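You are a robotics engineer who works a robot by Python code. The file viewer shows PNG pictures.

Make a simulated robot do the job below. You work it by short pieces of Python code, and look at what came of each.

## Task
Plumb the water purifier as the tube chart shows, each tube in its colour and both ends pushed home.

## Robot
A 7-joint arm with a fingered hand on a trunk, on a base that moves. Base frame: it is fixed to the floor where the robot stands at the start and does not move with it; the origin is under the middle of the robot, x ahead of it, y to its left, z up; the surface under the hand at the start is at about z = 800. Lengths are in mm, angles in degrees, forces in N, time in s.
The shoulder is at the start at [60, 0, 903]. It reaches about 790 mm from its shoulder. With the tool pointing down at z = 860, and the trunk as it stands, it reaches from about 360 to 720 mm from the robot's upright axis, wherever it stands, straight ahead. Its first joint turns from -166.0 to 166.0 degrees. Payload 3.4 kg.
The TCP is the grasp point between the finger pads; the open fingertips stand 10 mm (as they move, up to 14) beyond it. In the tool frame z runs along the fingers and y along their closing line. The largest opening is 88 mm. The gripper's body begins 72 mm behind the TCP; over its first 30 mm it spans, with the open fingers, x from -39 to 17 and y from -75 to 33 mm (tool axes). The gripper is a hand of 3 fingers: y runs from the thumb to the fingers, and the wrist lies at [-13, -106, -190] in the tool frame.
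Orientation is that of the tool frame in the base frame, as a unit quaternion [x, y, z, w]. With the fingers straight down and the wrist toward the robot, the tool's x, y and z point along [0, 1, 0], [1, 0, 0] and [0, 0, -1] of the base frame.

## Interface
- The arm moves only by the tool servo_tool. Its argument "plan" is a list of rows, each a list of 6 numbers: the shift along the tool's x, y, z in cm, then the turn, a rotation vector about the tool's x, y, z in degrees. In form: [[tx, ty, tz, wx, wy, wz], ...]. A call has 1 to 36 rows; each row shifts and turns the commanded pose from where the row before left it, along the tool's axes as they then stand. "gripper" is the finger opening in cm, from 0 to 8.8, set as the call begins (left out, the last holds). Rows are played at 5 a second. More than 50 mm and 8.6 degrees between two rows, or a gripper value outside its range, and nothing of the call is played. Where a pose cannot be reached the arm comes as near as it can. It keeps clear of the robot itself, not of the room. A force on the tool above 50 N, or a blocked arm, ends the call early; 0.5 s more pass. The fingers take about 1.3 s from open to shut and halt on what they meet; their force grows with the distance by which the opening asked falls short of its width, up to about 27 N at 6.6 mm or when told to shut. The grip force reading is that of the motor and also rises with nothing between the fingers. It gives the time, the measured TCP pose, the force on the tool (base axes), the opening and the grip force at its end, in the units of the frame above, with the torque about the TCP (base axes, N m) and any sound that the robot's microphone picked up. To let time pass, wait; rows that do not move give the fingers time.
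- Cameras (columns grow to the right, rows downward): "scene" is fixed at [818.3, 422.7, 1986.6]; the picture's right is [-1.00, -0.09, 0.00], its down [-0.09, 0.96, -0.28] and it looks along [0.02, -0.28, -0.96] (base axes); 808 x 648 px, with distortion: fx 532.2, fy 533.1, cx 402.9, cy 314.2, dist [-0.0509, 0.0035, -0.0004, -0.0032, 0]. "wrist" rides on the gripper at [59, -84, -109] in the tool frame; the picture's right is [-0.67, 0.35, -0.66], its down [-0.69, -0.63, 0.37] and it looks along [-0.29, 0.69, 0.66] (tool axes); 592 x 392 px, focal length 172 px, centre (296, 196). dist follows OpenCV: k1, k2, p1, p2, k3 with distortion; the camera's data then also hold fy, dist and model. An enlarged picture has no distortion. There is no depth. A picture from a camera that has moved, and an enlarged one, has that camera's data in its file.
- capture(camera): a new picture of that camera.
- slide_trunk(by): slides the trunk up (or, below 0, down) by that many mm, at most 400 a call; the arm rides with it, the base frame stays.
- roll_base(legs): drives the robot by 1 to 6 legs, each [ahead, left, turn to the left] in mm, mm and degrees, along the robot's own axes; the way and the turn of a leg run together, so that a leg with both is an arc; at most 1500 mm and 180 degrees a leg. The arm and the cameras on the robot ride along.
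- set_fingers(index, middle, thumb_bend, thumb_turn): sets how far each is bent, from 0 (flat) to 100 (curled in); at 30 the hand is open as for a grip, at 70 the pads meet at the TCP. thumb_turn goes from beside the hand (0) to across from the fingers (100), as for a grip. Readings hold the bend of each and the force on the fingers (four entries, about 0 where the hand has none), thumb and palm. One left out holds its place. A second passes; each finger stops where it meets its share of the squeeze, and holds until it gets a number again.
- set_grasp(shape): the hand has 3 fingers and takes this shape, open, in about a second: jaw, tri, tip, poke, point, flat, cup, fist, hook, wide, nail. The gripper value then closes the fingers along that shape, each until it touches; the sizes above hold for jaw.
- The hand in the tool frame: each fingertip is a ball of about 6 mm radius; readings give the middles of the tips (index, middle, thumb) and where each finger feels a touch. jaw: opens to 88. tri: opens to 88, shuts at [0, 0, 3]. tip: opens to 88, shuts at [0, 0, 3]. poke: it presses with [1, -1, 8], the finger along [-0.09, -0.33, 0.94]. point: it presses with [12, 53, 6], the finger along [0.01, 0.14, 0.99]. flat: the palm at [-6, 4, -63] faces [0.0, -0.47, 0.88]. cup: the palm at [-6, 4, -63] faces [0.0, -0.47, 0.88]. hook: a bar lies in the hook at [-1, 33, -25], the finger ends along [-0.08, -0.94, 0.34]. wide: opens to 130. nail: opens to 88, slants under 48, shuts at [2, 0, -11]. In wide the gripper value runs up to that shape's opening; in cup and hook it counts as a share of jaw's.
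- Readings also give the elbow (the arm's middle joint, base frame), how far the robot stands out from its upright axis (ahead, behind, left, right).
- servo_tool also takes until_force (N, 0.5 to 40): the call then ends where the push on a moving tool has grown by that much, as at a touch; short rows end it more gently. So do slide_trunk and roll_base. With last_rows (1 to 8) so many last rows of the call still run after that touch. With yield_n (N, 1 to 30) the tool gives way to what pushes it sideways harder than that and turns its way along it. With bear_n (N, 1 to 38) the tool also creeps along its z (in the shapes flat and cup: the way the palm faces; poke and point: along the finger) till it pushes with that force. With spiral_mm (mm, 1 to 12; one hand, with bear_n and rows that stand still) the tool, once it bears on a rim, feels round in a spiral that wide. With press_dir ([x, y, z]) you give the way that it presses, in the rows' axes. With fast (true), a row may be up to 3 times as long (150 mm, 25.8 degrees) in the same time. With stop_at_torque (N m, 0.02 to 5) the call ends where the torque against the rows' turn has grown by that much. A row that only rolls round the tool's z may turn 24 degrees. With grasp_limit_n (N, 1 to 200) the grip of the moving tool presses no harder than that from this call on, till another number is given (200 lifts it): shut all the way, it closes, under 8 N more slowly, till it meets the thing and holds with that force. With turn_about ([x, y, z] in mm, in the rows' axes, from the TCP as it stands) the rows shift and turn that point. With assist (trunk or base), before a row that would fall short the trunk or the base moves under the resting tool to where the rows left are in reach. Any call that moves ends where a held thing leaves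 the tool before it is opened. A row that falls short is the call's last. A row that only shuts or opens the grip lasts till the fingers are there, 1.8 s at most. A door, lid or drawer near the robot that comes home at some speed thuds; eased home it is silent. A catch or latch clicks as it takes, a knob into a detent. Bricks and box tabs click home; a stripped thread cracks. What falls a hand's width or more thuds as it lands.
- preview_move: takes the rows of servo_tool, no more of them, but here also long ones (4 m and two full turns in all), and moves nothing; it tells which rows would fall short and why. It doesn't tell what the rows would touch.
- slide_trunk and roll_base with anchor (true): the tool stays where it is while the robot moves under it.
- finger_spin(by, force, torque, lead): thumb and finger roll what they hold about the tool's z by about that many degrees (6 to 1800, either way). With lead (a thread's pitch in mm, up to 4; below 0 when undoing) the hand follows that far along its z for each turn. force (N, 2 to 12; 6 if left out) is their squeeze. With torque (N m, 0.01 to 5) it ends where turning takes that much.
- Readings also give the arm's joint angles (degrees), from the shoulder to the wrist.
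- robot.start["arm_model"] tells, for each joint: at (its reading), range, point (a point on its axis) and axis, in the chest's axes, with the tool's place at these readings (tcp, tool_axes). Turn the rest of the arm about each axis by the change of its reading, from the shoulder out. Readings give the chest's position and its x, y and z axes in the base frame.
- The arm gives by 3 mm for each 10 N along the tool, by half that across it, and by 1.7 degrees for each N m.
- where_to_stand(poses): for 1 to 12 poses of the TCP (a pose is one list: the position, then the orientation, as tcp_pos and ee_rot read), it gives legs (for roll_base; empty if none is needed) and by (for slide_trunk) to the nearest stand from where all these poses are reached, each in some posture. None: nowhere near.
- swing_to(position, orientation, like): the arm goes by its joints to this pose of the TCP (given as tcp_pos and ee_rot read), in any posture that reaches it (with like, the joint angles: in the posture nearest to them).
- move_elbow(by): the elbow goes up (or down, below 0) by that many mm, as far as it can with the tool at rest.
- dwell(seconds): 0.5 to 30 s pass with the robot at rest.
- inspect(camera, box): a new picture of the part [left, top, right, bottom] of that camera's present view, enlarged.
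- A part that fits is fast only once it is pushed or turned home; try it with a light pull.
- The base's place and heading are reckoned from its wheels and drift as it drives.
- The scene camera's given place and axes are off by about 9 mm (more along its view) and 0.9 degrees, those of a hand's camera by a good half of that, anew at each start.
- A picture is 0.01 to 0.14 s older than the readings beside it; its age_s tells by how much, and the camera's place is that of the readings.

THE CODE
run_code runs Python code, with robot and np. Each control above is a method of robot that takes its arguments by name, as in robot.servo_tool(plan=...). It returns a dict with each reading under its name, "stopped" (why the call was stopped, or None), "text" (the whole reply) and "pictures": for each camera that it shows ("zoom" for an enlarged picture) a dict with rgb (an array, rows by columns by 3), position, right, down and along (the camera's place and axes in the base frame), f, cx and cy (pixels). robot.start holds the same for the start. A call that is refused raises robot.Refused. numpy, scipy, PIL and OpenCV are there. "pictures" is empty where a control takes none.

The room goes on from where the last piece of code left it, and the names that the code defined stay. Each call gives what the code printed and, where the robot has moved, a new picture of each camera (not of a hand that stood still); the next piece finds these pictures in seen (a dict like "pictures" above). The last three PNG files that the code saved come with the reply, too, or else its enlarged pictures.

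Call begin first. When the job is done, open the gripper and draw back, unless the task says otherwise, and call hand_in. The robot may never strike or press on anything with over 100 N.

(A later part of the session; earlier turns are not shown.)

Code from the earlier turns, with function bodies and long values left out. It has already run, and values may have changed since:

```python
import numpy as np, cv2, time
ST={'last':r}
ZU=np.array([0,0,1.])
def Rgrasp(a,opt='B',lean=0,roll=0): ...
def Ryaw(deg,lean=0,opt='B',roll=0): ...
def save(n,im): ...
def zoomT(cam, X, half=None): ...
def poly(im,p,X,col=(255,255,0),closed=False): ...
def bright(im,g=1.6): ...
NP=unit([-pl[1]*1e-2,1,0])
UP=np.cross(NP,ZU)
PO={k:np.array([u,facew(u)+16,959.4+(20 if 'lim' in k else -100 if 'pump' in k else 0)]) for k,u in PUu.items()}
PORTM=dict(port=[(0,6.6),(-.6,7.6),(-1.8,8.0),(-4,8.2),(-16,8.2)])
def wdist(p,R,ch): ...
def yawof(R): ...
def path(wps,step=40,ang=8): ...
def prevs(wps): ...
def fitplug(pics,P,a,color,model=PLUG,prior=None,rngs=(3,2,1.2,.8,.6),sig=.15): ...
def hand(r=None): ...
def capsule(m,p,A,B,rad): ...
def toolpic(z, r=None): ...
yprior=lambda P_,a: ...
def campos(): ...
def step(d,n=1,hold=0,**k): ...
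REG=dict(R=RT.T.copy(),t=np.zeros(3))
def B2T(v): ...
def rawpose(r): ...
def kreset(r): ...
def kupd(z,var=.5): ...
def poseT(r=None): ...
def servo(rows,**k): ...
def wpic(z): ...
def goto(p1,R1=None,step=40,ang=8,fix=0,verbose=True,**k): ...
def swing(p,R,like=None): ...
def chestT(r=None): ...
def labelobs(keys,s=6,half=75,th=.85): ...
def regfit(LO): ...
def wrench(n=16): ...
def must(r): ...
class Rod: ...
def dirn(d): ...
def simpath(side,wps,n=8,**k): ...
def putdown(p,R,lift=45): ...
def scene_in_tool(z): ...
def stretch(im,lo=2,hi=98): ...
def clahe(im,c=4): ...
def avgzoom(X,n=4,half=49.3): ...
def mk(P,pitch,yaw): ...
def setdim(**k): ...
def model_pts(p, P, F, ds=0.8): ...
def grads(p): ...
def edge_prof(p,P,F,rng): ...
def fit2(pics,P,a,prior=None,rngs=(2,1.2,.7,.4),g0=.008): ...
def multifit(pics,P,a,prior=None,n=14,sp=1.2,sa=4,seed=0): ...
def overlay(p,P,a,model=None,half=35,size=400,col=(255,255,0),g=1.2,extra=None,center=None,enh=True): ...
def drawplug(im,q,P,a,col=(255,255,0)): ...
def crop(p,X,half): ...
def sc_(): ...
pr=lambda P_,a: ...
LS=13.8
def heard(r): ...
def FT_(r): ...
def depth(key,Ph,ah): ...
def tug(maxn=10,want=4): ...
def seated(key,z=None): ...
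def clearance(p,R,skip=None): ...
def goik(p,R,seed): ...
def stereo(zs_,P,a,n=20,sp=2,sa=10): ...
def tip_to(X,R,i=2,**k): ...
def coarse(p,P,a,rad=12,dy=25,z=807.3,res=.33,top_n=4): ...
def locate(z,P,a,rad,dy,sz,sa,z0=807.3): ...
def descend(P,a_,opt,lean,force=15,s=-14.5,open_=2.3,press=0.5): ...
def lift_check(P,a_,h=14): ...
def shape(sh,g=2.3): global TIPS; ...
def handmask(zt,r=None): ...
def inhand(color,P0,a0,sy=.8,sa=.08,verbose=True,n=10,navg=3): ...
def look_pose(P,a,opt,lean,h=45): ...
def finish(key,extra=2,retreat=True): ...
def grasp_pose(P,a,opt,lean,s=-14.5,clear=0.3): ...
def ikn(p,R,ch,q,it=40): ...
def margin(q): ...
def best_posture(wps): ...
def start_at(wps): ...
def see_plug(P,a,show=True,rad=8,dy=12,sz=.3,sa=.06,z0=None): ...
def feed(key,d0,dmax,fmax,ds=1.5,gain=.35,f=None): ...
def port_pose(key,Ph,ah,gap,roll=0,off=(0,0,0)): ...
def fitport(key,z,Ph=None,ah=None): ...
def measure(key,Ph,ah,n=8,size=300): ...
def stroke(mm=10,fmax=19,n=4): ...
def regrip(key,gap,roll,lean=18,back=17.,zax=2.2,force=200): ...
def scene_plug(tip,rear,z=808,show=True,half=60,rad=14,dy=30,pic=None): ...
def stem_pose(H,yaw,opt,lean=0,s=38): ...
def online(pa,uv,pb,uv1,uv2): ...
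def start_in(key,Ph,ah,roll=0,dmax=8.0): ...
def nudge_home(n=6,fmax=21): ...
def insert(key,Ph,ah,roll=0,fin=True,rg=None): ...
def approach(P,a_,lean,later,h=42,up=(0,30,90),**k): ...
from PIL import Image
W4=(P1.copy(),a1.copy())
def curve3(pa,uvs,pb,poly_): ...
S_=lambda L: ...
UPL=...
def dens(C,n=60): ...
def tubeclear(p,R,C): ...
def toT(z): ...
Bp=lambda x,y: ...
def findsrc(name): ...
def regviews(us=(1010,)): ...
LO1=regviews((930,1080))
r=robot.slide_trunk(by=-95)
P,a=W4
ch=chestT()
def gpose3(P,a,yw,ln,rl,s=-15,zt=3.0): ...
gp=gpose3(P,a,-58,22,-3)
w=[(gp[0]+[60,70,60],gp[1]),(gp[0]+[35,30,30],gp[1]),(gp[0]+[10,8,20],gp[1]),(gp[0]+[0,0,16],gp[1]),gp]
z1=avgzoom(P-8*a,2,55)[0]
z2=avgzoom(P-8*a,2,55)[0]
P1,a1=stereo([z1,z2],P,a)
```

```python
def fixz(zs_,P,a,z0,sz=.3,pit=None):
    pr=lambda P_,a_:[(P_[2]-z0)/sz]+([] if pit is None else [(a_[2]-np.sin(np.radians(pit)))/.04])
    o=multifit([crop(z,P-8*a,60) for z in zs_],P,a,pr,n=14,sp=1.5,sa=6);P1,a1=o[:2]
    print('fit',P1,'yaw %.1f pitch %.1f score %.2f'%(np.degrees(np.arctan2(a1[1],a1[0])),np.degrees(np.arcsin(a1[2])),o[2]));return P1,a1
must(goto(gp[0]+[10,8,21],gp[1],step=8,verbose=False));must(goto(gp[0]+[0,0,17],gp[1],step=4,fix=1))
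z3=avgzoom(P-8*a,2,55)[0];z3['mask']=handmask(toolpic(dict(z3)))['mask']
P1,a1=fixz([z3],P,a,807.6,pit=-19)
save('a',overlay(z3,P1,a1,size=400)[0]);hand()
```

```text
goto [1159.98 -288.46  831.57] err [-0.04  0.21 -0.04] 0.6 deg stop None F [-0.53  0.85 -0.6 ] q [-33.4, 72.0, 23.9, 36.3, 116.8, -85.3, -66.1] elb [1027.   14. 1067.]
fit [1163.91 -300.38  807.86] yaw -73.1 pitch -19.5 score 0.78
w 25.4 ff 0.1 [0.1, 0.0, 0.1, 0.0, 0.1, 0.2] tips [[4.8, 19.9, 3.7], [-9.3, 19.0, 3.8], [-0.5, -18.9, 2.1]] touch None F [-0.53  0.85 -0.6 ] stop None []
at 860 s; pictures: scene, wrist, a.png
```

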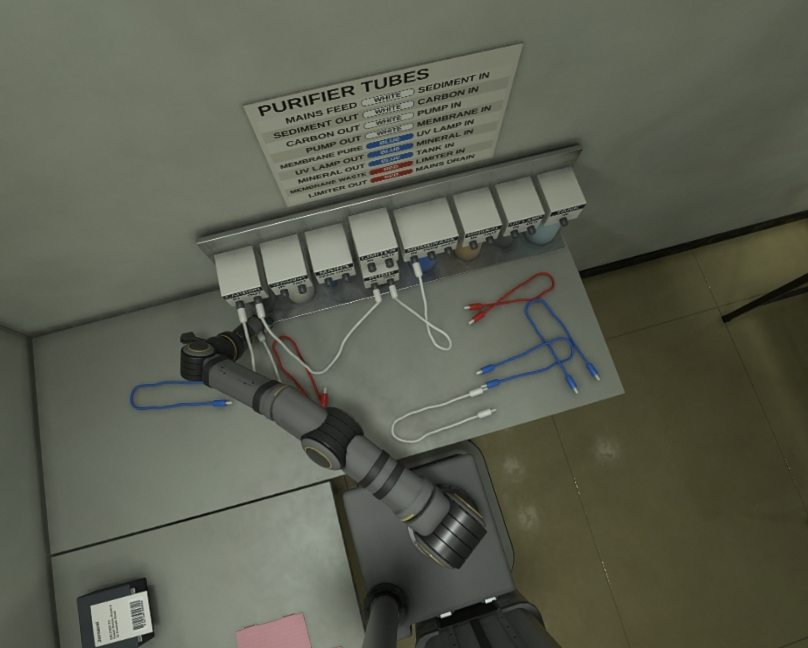

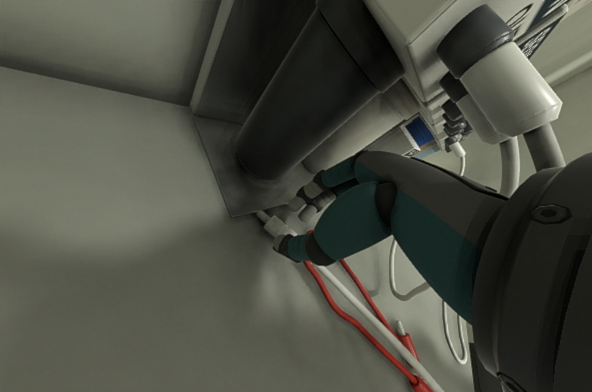

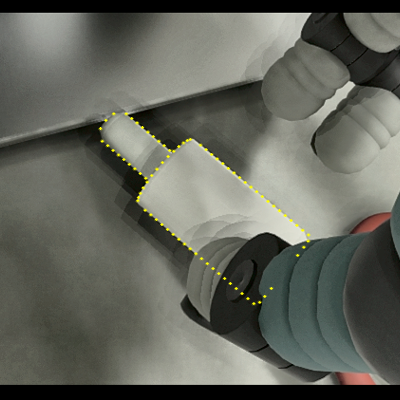

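```python
P,a=P1,a1;gp=gpose3(P,a,-58,22,-3,s=-14.5,zt=1.5)
r=goto(*gp,step=4,until_force=3);r=goto(*gp,step=2,until_force=3,verbose=False)
print(r['finger forces'],r.get('touch'))
servo([[0]*6]*3,gripper=0,grasp_limit_n=16);hand()
p,R=poseT();Ph=R.T@(P-p);Ph[1]=0;Ph,ah=mk(Ph,22,0)
must(goto(p+[6,10,5],R,step=4,verbose=False))
Ph,ah,zt=inhand(None,Ph,ah,n=16);save('ih',overlay(zt,Ph,ah,half=24,size=300)[0]);hand()
```

```text
goto [1160.89 -289.1   814.32] err [-0.17 -0.22  0.04] 0.4 deg stop None F [-0.49  0.4  -0.3 ] q [-33.7, 75.3, 24.2, 33.0, 116.7, -84.6, -67.4] elb [1033.   12. 1053.]
[0.0, 0.1, 0.0, 0.0, 0.0, 0.0] None
w 9.1 ff 16.1 [9.9, 4.7, 0.0, 0.0, 14.7, 0.0] tips [[4.7, 9.1, 3.4], [-8.7, 8.9, 3.0], [-0.8, -12.9, 2.6]] touch [[5.6, 5.5, 2.5], [-7.9, 5.2, 2.0], [-2.0, -8.6, 2.2]] F [-0.11  0.26  0.4 ] stop None []
inhand P [11.04 -2.34  6.83] pitch 24.6 yaw 2.9 tip [23.57 -1.65 12.57] y0 -1.8 score 0.95/87
w 9.2 ff 16.2 [10.1, 5.0, 0.0, 0.0, 15.0, 0.1] tips [[4.7, 9.1, 3.4], [-10.3, 9.6, 3.7], [-0.8, -12.9, 2.6]] touch [[5.2, 5.9, 2.5], [-8.9, 4.4, 2.0], [-1.5, -9.0, 2.3]] F [ 0.06 -0.13  0.6 ] stop None []
at 865 s; pictures: scene, wrist, ih.png
```

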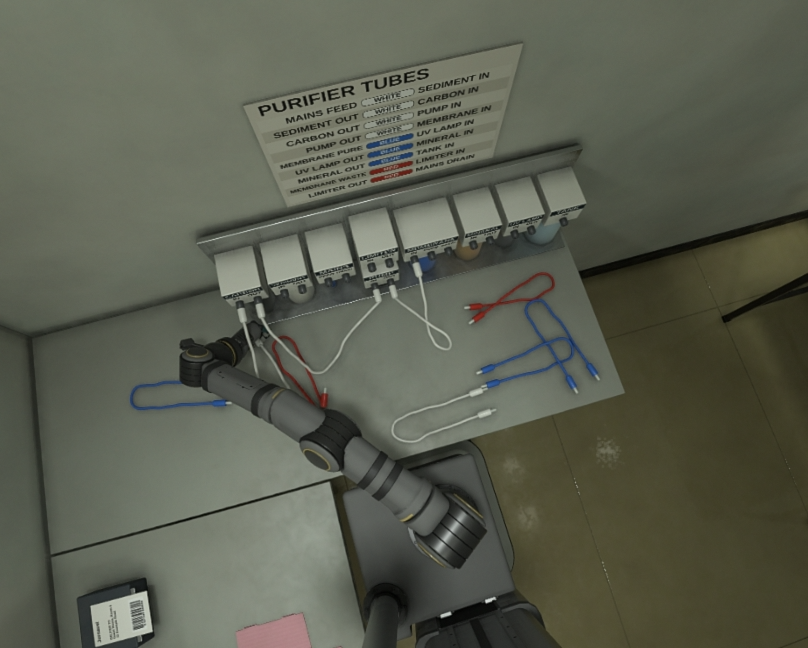

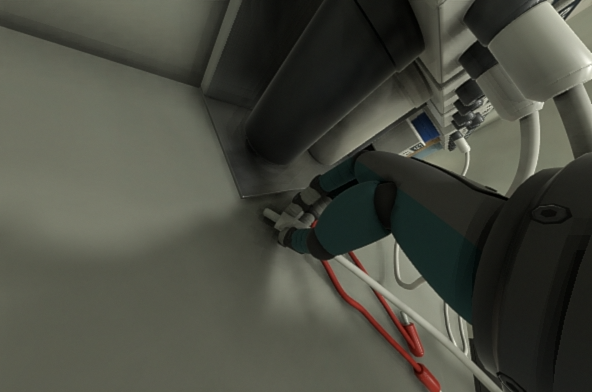

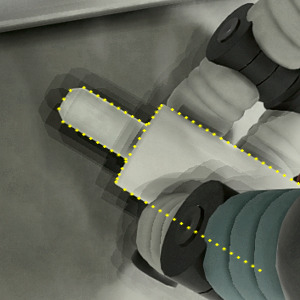

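```python
def Rplug(yaw,pitch,roll=0):
    # tool orientation that gives the held plug this yaw/pitch
    aa=np.array([np.cos(np.radians(yaw))*np.cos(np.radians(pitch)),np.sin(np.radians(yaw))*np.cos(np.radians(pitch)),np.sin(np.radians(pitch))])
    return Rgrasp(aa,'B',np.degrees(np.arcsin(ah[2])),roll)
w=[([1190,-255,822],Rplug(-60,-15)),([1225,-215,845],Rplug(-65,-5)),([1235,-190,905],Rplug(-75,10))]
print(prevs(w))
for x in w:must(goto(*x,step=12,ang=4,verbose=False))
Ph,ah,zt=inhand(None,Ph,ah,n=8);save('ih',overlay(zt,Ph,ah,half=24,size=300)[0]);hand()
```

```text
every row is in reach
inhand P [8.73 0.1  9.56] pitch 31.2 yaw 6.6 tip [20.43  1.69 16.71] y0 -2.2 score 0.85/81
w 9.2 ff 15.6 [10.0, 4.8, 0.0, 0.0, 14.1, 0.1] tips [[4.7, 9.1, 3.4], [-9.1, 7.6, 2.7], [0.8, -13.0, 2.3]] touch [[4.9, 6.2, 2.4], [-6.8, 5.2, 1.4], [0.8, -9.4, 2.2]] F [ 0.27 -0.96  0.5 ] stop None []
at 870 s; pictures: scene, wrist, ih.png
```

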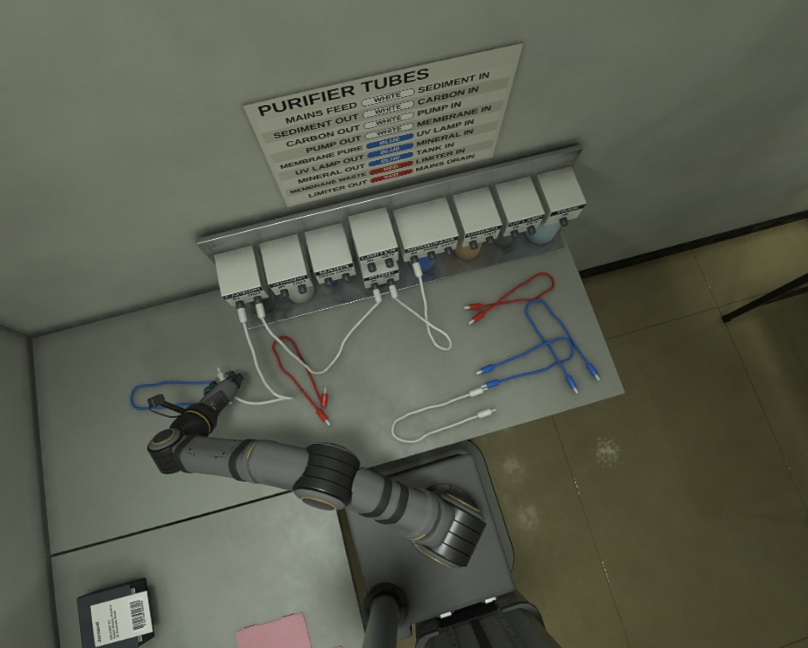

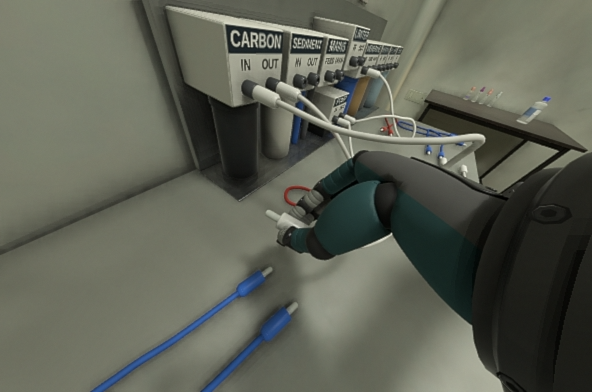

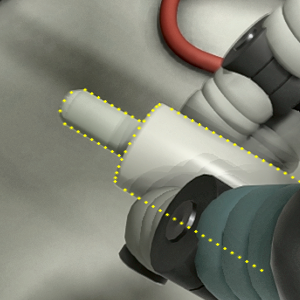

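```python
servo([[0]*6],gripper=0,grasp_limit_n=19)
must(goto([1228,-210,930],Rplug(-78,5),step=8,ang=3,verbose=False))
r=robot.slide_trunk(by=45);kreset(r)
Ph,ah,zt=inhand(None,Ph,ah,n=8);save('ih',overlay(zt,Ph,ah,half=24,size=300)[0]);hand();print(poseT()[0])
```

```text
inhand P [5.95 0.75 9.57] pitch 48.2 yaw 12.9 tip [14.62  3.84 19.86] y0 -1.9 score 0.35/74
w 6.9 ff 19.1 [14.6, 5.5, 0.0, 0.1, 17.9, 0.0] tips [[4.6, 7.5, 2.9], [-9.9, 8.0, 2.5], [-1.4, -11.4, 1.6]] touch [[3.0, 5.7, 2.3], [-7.7, 4.8, 1.2], [-0.6, -8.8, 1.6]] F [0.03 0.63 0.9 ] stop None []
[1227.68 -212.15  972.43]
at 878 s; pictures: scene, wrist, ih.png
```

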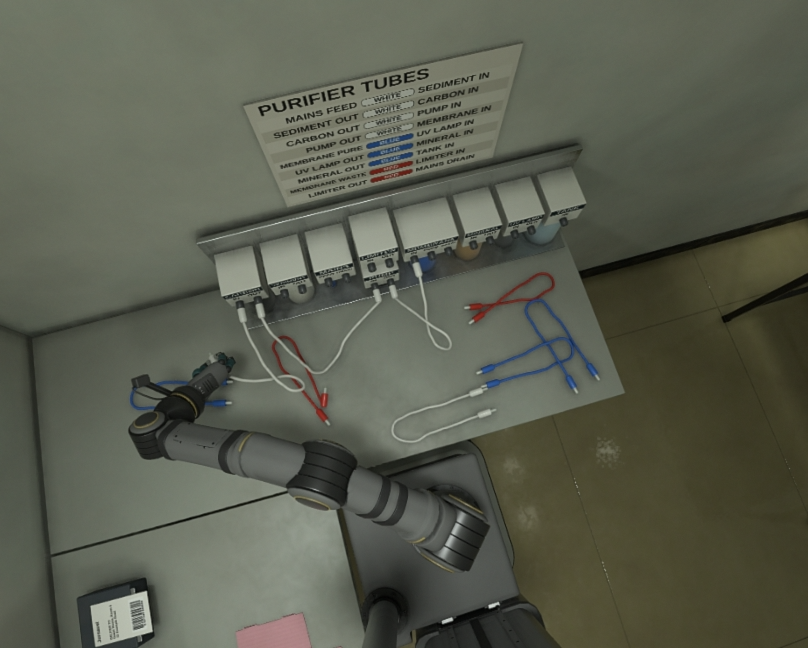

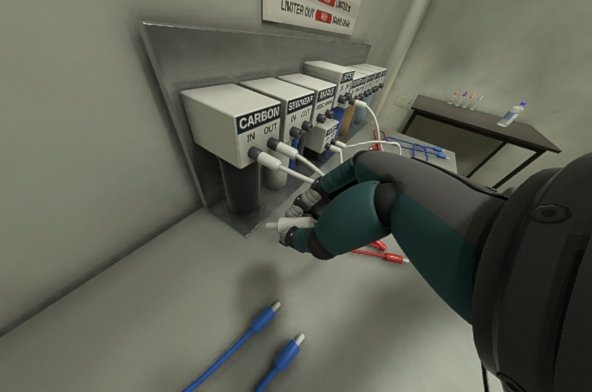

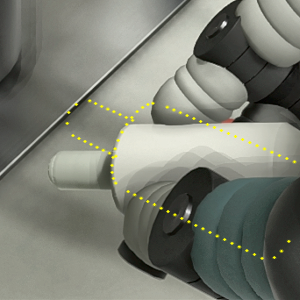

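```python
best=None
for pit,yw in ((50,0),(60,-8),(70,0),(55,10),(50,-15)):
    P0,a0=mk([5,-1,12],pit,yw)
    o=multifit([zt],P0,a0,lambda P_,a_:[(P_[1]-a_[1]*10+2)/1.0],n=14,sp=2,sa=7)
    print(o[0],np.degrees(np.arcsin(o[1][[2,1]])),o[2:4])
    if best is None or o[2]>best[2]:best=o
Ph,ah=best[:2];p,R=poseT();print(R@ah)
zs=zoomT('scene',p,50)
save('a',np.hstack([overlay(zt,Ph,ah,half=28,size=400)[0],overlay(zs,p+R@Ph,R@ah,half=150,size=400)[0]]))
```

```text
[ 3.34 -0.77 14.07] [58.24 -8.27] (np.float64(0.7857982086556111), np.float64(91.69999999999999))
[ 3.33 -0.76 14.08] [58.25 -8.27] (np.float64(0.7858476374286443), np.float64(91.69999999999999))
[ 3.25 -0.61 14.31] [58.15 -8.38] (np.float64(0.7871770731831381), np.float64(91.69999999999999))
[ 4.8  -3.61  9.98] [59.61 -7.01] (np.float64(0.7460218362547228), np.float64(88.69999999999999))
[ 3.29 -0.69 14.18] [58.22 -8.3 ] (np.float64(0.7899689454961716), np.float64(91.69999999999999))
[ 0.33 -0.86 -0.39]
at 882 s; pictures: a.png
```

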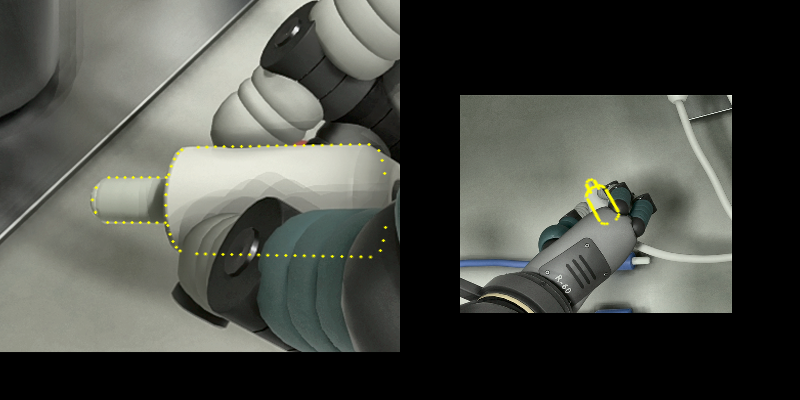

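```python
Ph,ah=mk([3.9,-1.8,12.6],58.5,-8)
r=robot.slide_trunk(by=45);kreset(r)
must(goto([1170,-205,1012],Ryaw(-75,42),step=12,ang=3,verbose=False))
def inhand2(Ph,ah,n=10,tries=((0,0),(15,0),(-15,0),(0,12),(0,-12))):
    r=ST['last'];p,R=poseT();z,c=avgzoom(p+R@[7,0,6],3);zt=handmask(toolpic(z))
    I,M,T=map(np.array,r['fingertips']);k={'jaw':.64,'tri':.5,'tip':1}[ST['shape']];y0=(k*I[1]+(1-k)*M[1]+T[1])/2
    pr=lambda P_,a:[(P_[1]-a[1]*11-y0)/.6]
    best=None;pit,yw=np.degrees(np.arcsin(ah[[2,1]]));c0=Ph-ah*11
    for dp,dy in tries:
        a0=mk(Ph,min(pit+dp,75),yw+dy)[1];o=multifit([zt],c0+a0*11,a0,pr,n=n,sp=1.5,sa=6)
        if best is None or o[2]>best[2]:best=o
        if best[2]>.72:break
    Ph,ah=best[:2];ST['score']=best[2]
    print('inhand P',Ph,'pitch %.1f yaw %.1f'%tuple(np.degrees(np.arcsin(ah[[2,1]]))),'tip',Ph+ah*LS,'y0 %.1f score %.2f'%(y0,best[2]),'axis',R@ah)
    return Ph,ah,zt
Ph,ah,zt=inhand2(Ph,ah);save('ih',overlay(zt,Ph,ah,half=26,size=300)[0]);hand()
```

```text
inhand P [ 4.33 -4.08 10.6 ] pitch 60.8 yaw -5.1 tip [10.94 -5.3  22.65] y0 -2.6 score 0.78 axis [ 0.33 -0.89 -0.33]
w 7.6 ff 19.4 [14.0, 5.3, 0.1, 0.1, 17.1, 0.1] tips [[4.0, 7.9, 2.1], [-8.4, 8.1, 2.7], [-1.0, -13.1, 1.8]] touch [[3.6, 3.6, 3.5], [-6.6, 4.8, 0.5], [-0.7, -8.2, 3.4]] F [-0.46 -0.36 -0.9 ] stop None []
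at 888 s; pictures: scene, wrist, ih.png
```

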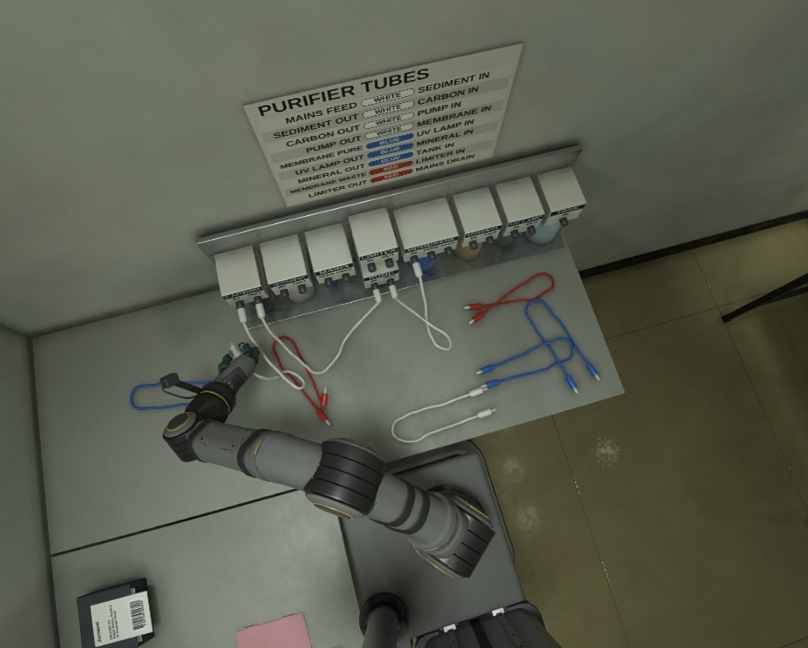

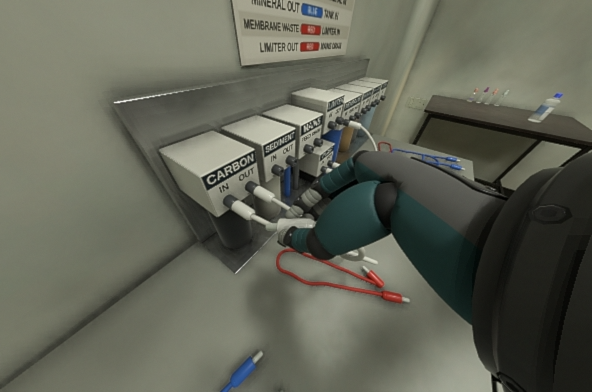

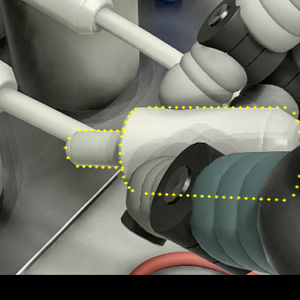

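```python
z=zoomT('scene',np.array([1120,-190,930.]),70);save('a',bright(z['rgb'],1.4))
```

```text
at 888 s; pictures: a.png
```

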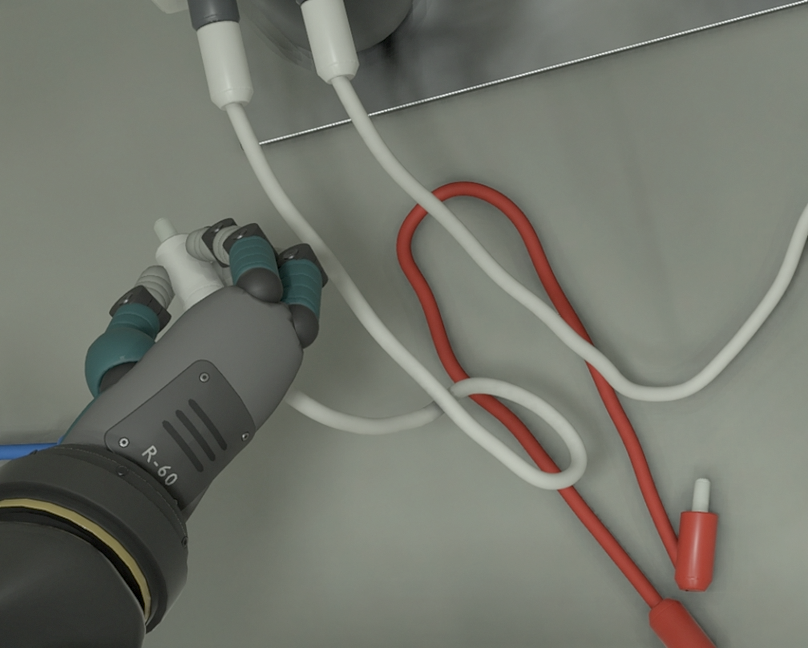

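```python
must(goto([1110,-200,1012],Ryaw(-80,50),step=10,ang=3,verbose=False))
Ph,ah,zt=inhand2(Ph,ah);hand();z=zoomT('scene',np.array([1090,-190,930.]),70);im1=cv2.resize(bright(z['rgb'],1.4),(500,400))
must(goto([1045,-200,1005],Ryaw(-86,56),step=10,ang=3,verbose=False))
Ph,ah,zt=inhand2(Ph,ah);hand();z=zoomT('scene',np.array([1090,-190,930.]),70)
save('a',np.hstack([im1,cv2.resize(bright(z['rgb'],1.4),(500,400)),overlay(zt,Ph,ah,half=26,size=400)[0]]))
```

```text
inhand P [ 4.44 -4.48 10.27] pitch 61.8 yaw -4.8 tip [10.86 -5.63 22.43] y0 -2.6 score 0.79 axis [ 0.25 -0.95 -0.21]
w 7.6 ff 19.2 [13.4, 5.2, 0.0, 0.0, 16.8, 0.0] tips [[4.0, 7.9, 2.1], [-8.4, 8.1, 2.7], [-1.0, -13.1, 1.8]] touch [[2.6, 4.0, 2.7], [-7.3, 4.8, 1.0], [-1.2, -8.8, 3.2]] F [0.78 0.34 0.3 ] stop None []
inhand P [ 2.67 -1.23 12.96] pitch 59.8 yaw 4.9 tip [ 9.51 -0.06 24.88] y0 -2.3 score 0.83 axis [-0.01 -1.   -0.08]
w 4.9 ff 13.0 [5.7, 6.4, 0.0, 0.0, 10.6, 0.0] tips [[5.5, 5.0, 2.0], [-11.1, 8.4, 3.2], [0.5, -10.9, 2.2]] touch [[3.5, 3.5, 5.6], [-8.7, 5.6, 3.2], [-1.3, -7.6, 3.4]] F [ 0.24 -1.06  0.1 ] stop None []
at 895 s; pictures: scene, wrist, a.png
```

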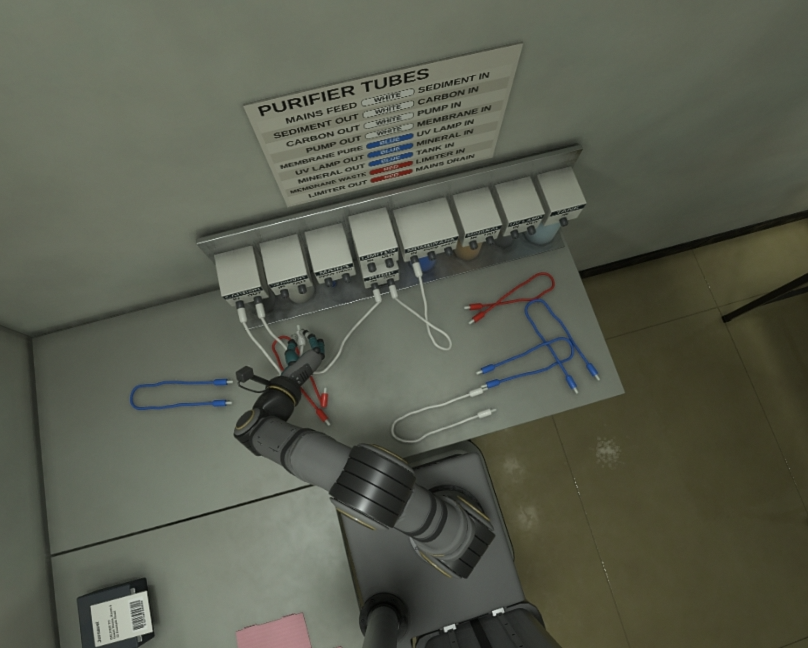

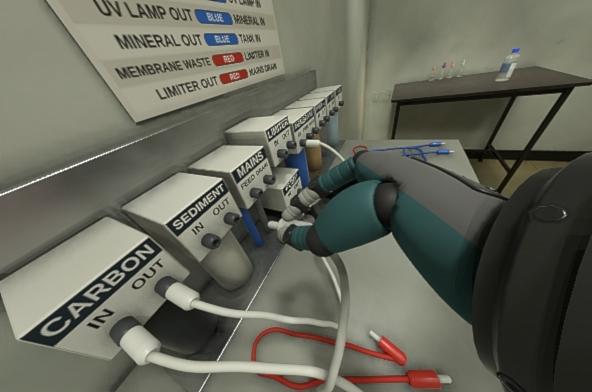

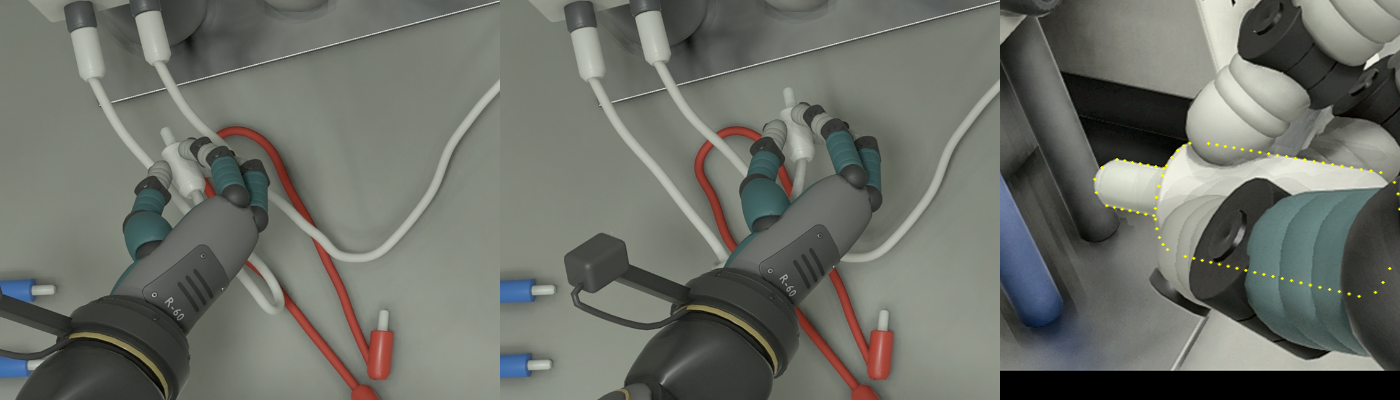

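```python
key='sed_out';roll=-8
pp=port_pose(key,Ph,ah,16,roll);print(clearance(*pp,skip=key),prevs([pp,port_pose(key,Ph,ah,-10,roll)]))
must(goto(*pp,step=14,ang=4,verbose=False))
Ph,ah,zt=inhand2(Ph,ah);hand()
z=avgzoom(PO[key]+NP*-2,2)[0];Pp,q=fitport(key,z,Ph,ah);p,R=poseT();err=p+R@(Ph+LS*ah)-Pp;print(Pp-PO[key],q,err@UP,err@NP,err[2])
save('a',np.hstack([overlay(zt,Ph,ah,half=26,size=400)[0],overlay(z,Pp,NP,PORTM,half=27,size=400,col=(0,255,255),center=Pp+NP*4)[0]]))
```

```text
[(45.2, 'sed_in', 6), (45.9, 'feed', 0), (51.9, 'feed', 1)] every row is in reach
inhand P [ 0.71 -1.21 13.82] pitch 65.8 yaw 7.0 tip [ 6.12  0.46 26.41] y0 -2.9 score 0.79 axis [-0.04 -0.99 -0.12]
w 4.1 ff 13.4 [6.4, 9.4, 0.0, 0.0, 11.1, 0.1] tips [[5.1, 4.7, 1.3], [-10.2, 8.0, 4.3], [0.1, -11.6, 2.3]] touch [[1.7, 3.1, 5.5], [-7.7, 4.8, 2.0], [-2.0, -7.6, 2.9]] F [ 0.51 -0.63  1.4 ] stop None []
[-0.32 -0.58  0.76] (54, 58) 0.4361247816344022 18.269908046516814 -5.525031716778585
at 897 s; pictures: scene, wrist, a.png
```

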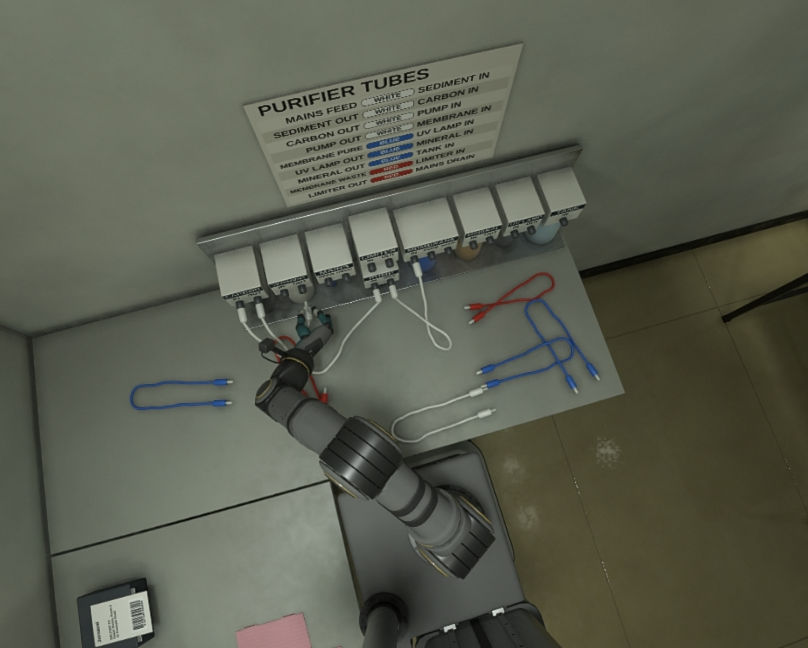

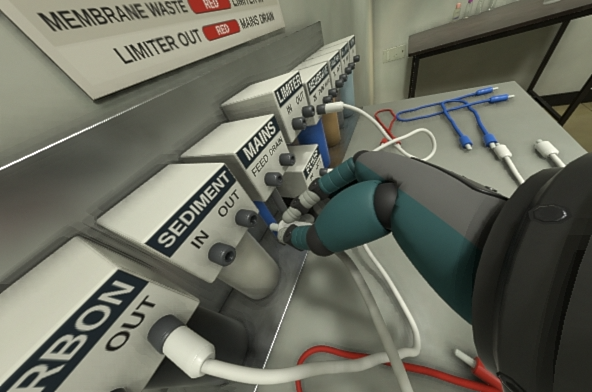

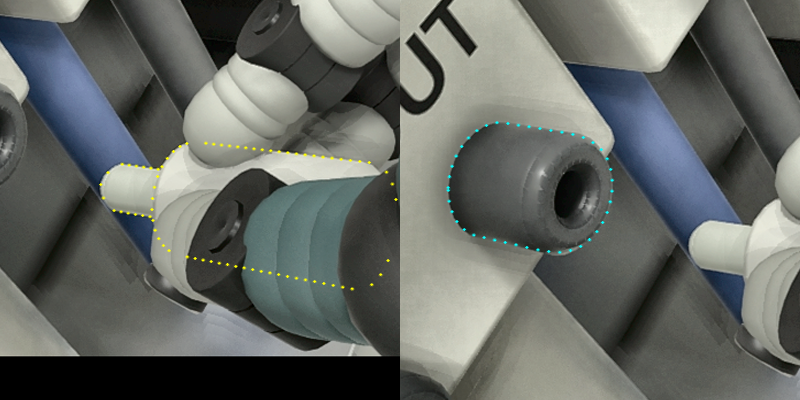

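```python
must(goto(*port_pose(key,Ph,ah,5,roll),step=5,ang=3,verbose=False,fix=1))
Ph,ah,zt=inhand2(Ph,ah);hand()
z=avgzoom(PO[key]+NP*2,2)[0];Pp,q=fitport(key,z,Ph,ah);p,R=poseT();err=p+R@(Ph+LS*ah)-Pp;print(Pp-PO[key],q,err@UP,err@NP,err[2])
zs=zoomT('scene',PO[key]+NP*12,25)
save('a',np.hstack([overlay(z,Pp,NP,PORTM,half=27,size=500,col=(0,255,255),center=Pp+NP*7,extra=lambda im,q:(poly(im,q,[Pp,Pp+NP*30],(0,255,0)),drawplug(im,q,p+R@Ph,R@ah)))[0],overlay(zs,Pp,NP,PORTM,half=190,size=500,col=(0,255,255),center=Pp+NP*12,extra=lambda im,q:(poly(im,q,[Pp,Pp+NP*30],(0,255,0)),drawplug(im,q,p+R@Ph,R@ah)))[0]]))
```

```text
inhand P [ 0.05 -2.17 12.61] pitch 65.0 yaw 4.1 tip [ 5.81 -1.19 25.11] y0 -3.6 score 0.83 axis [ 0.03 -1.    0.04]
w 5.3 ff 13.2 [4.6, 9.3, 0.0, 0.1, 11.7, 0.0] tips [[4.9, 2.5, 1.9], [-10.1, 8.6, 3.0], [-2.3, -11.8, 1.8]] touch [[1.1, 2.0, 4.5], [-8.8, 5.6, 2.2], [-3.7, -8.8, 2.8]] F [-0.3   0.33  0.8 ] stop None []
[ 0.67 -1.01  0.72] (49, 53) -0.04109850392337338 6.759872026112813 1.0010754778378441
at 898 s; pictures: scene, wrist, a.png
```

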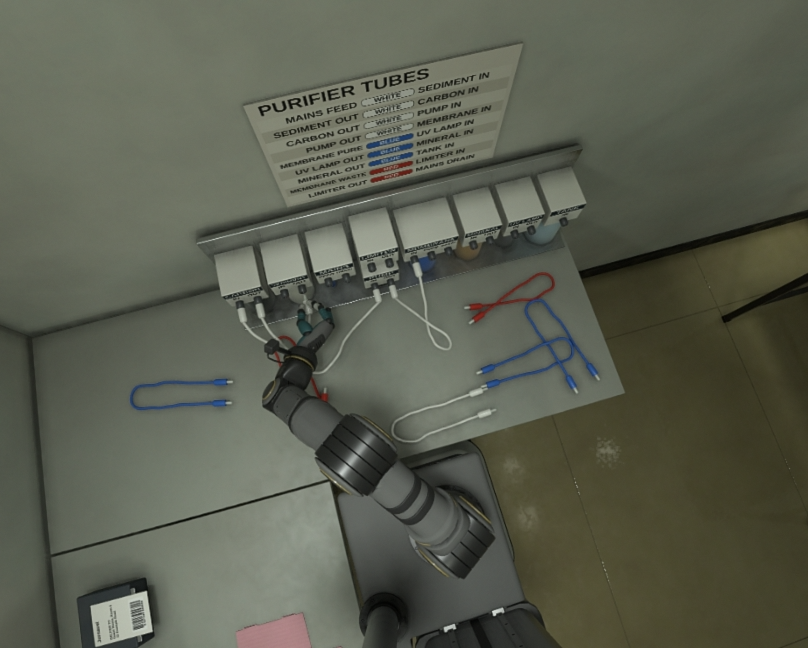

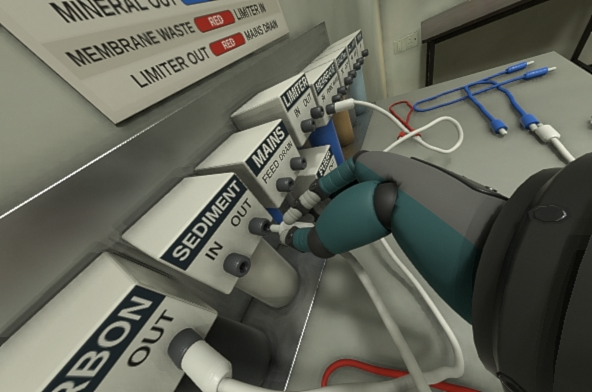

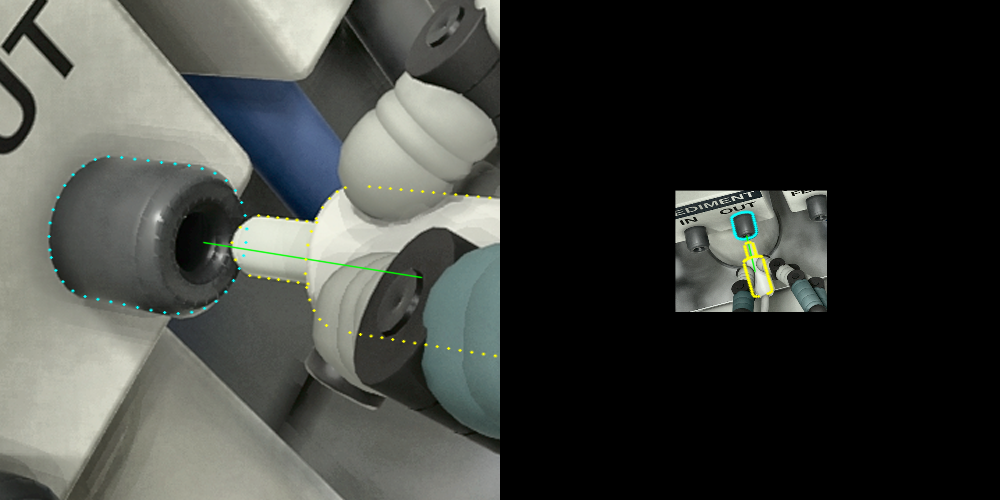

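```python
must(goto(*port_pose(key,Ph,ah,2,roll),step=3,ang=2,verbose=False))
d,snap,f=feed(key,-2,11,7.5,ds=2.0);hand()
z=avgzoom(PO[key]+NP*6,1)[0];zs=zoomT('scene',PO[key]+NP*12,20);p,R=poseT()
save('a',np.hstack([overlay(z,p+R@Ph,R@ah,half=27,size=400,center=PO[key]+NP*7)[0],overlay(zs,p+R@Ph,R@ah,half=35,size=400,center=PO[key]+NP*12)[0]]))
```

```text
0.0:1(0,1) 2.0:4(1,2) lat [0.03 0.14]
w 4.1 ff 19.1 [5.7, 11.8, 0.0, 0.0, 15.2, 0.1] tips [[6.2, 1.4, 1.8], [-13.0, 7.9, 2.4], [-0.2, -8.7, 1.2]] touch [[3.1, 2.3, 6.1], [-10.2, 6.2, 1.6], [-2.2, -5.6, 2.5]] F [2.06 3.39 3.  ] stop None []
at 902 s; pictures: scene, wrist, a.png
```

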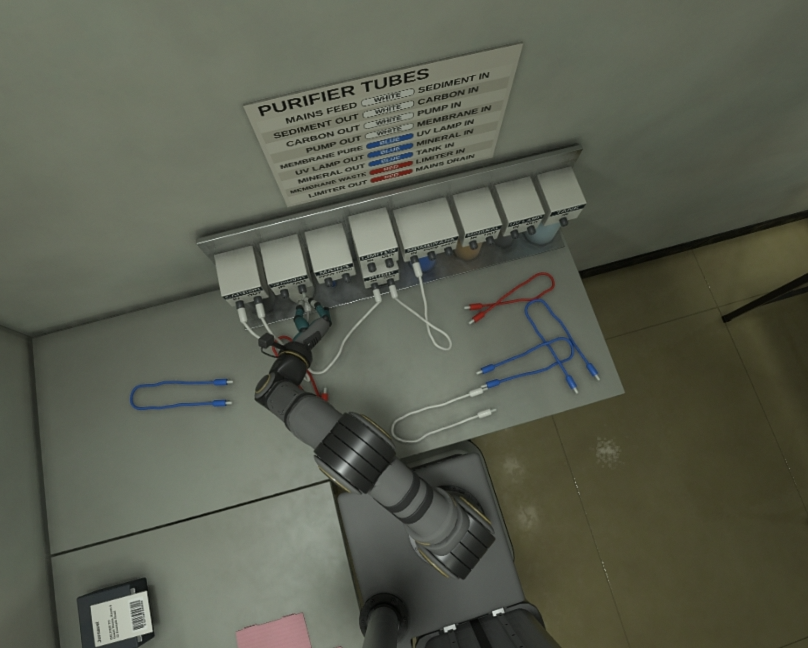

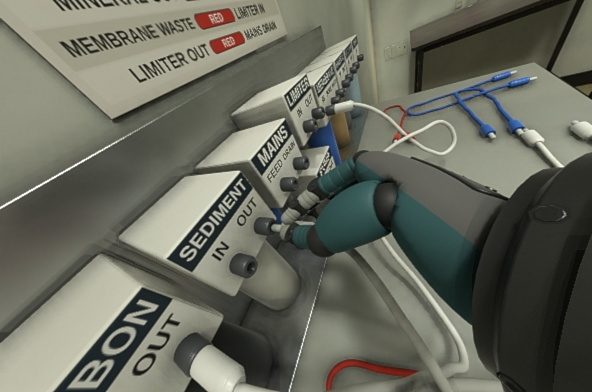

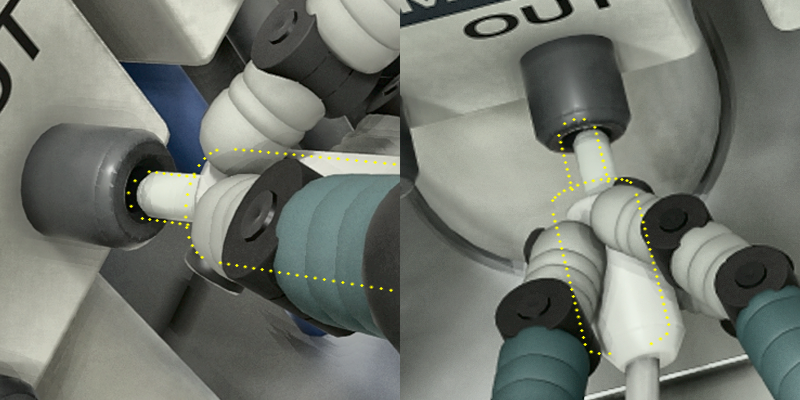

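```python
r=step(UP*1.6+ZU*1.8,1,1);print(FT_(r))
for i in range(4):
    f=FT_(r);c=f[[0,2]]*.35;c*=min(1,1/max(np.linalg.norm(c),1e-6))
    r=step(-NP*2+UP*c[0]+ZU*c[1],1,2);print(FT_(r),r['gripper_width'],r['finger_force'])
    if FT_(r)[1]>7 or r['finger_force']<6:break
hand()
z=avgzoom(PO[key]+NP*6,1)[0];zs=zoomT('scene',PO[key]+NP*12,20);p,R=poseT()
save('a',np.hstack([overlay(z,p+R@Ph,R@ah,half=27,size=400,center=PO[key]+NP*7)[0],overlay(zs,p+R@Ph,R@ah,half=35,size=400,center=PO[key]+NP*12)[0]]))
```

```text
[-0.36  0.77 -0.3 ]
[-0.12 -0.16 -0.48] 0.0 18.8
[-0.51  0.33  0.21] 0.0 18.8
[ 0.35 -0.35 -0.19] 0.0 19.4
[-0.35  0.36  0.09] 0.0 18.7
w 0.0 ff 18.7 [0.1, 0.0, 0.1, 0.0, 0.0, 0.0] tips [[4.4, -0.2, 3.7], [-10.1, 3.9, 4.6], [-3.0, 2.0, 1.5]] touch None F [ 0.16 -0.7  -0.5 ] stop None []
at 908 s; pictures: scene, wrist, a.png
```

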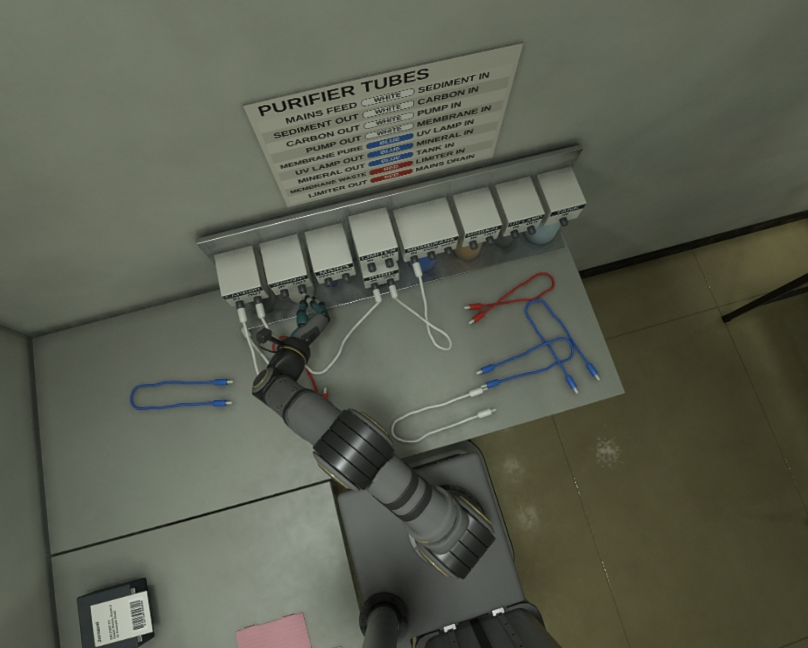

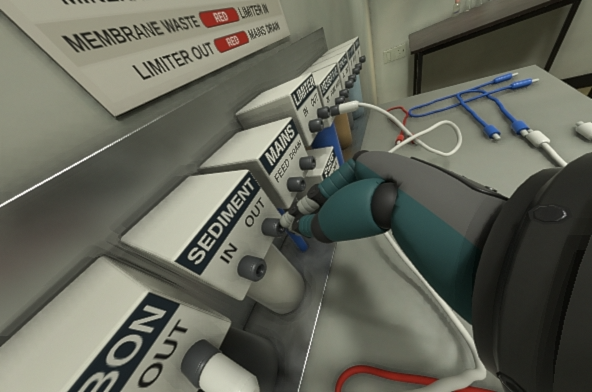

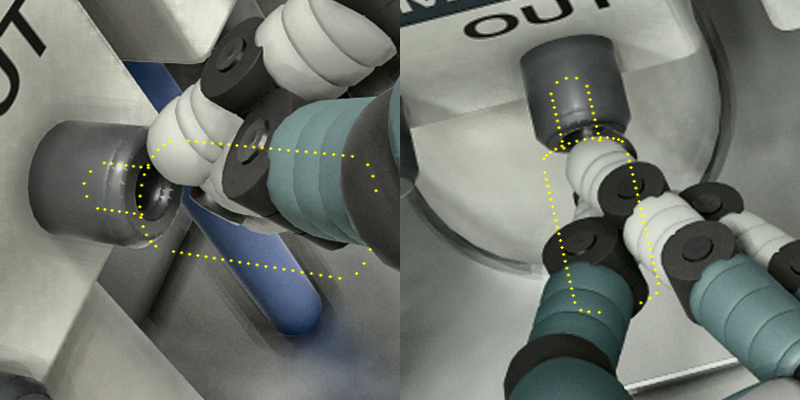

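```python
p,R=poseT();must(goto(p+[0,50,40],R,step=20,verbose=False,gripper=2.6))
must(goto([1060,-90,1020],Ryaw(-50,30),step=40,verbose=False))
must(goto([1230,-70,1020],Ryaw(-65,25),step=40,verbose=False));W1=zoomT('wrist',np.array([1140,-230,840.]),130);Image.fromarray(W1['rgb']).resize((1184,784)).save('w1.png')
must(goto([1230,40,1020],Ryaw(-60,25),step=40,verbose=False))
z=zoomT('scene',np.array([1110,-190,808.]),110);save('a',z['rgb']);ZS=z
```

```text
at 917 s; pictures: scene, wrist, w1.png, a.png
```

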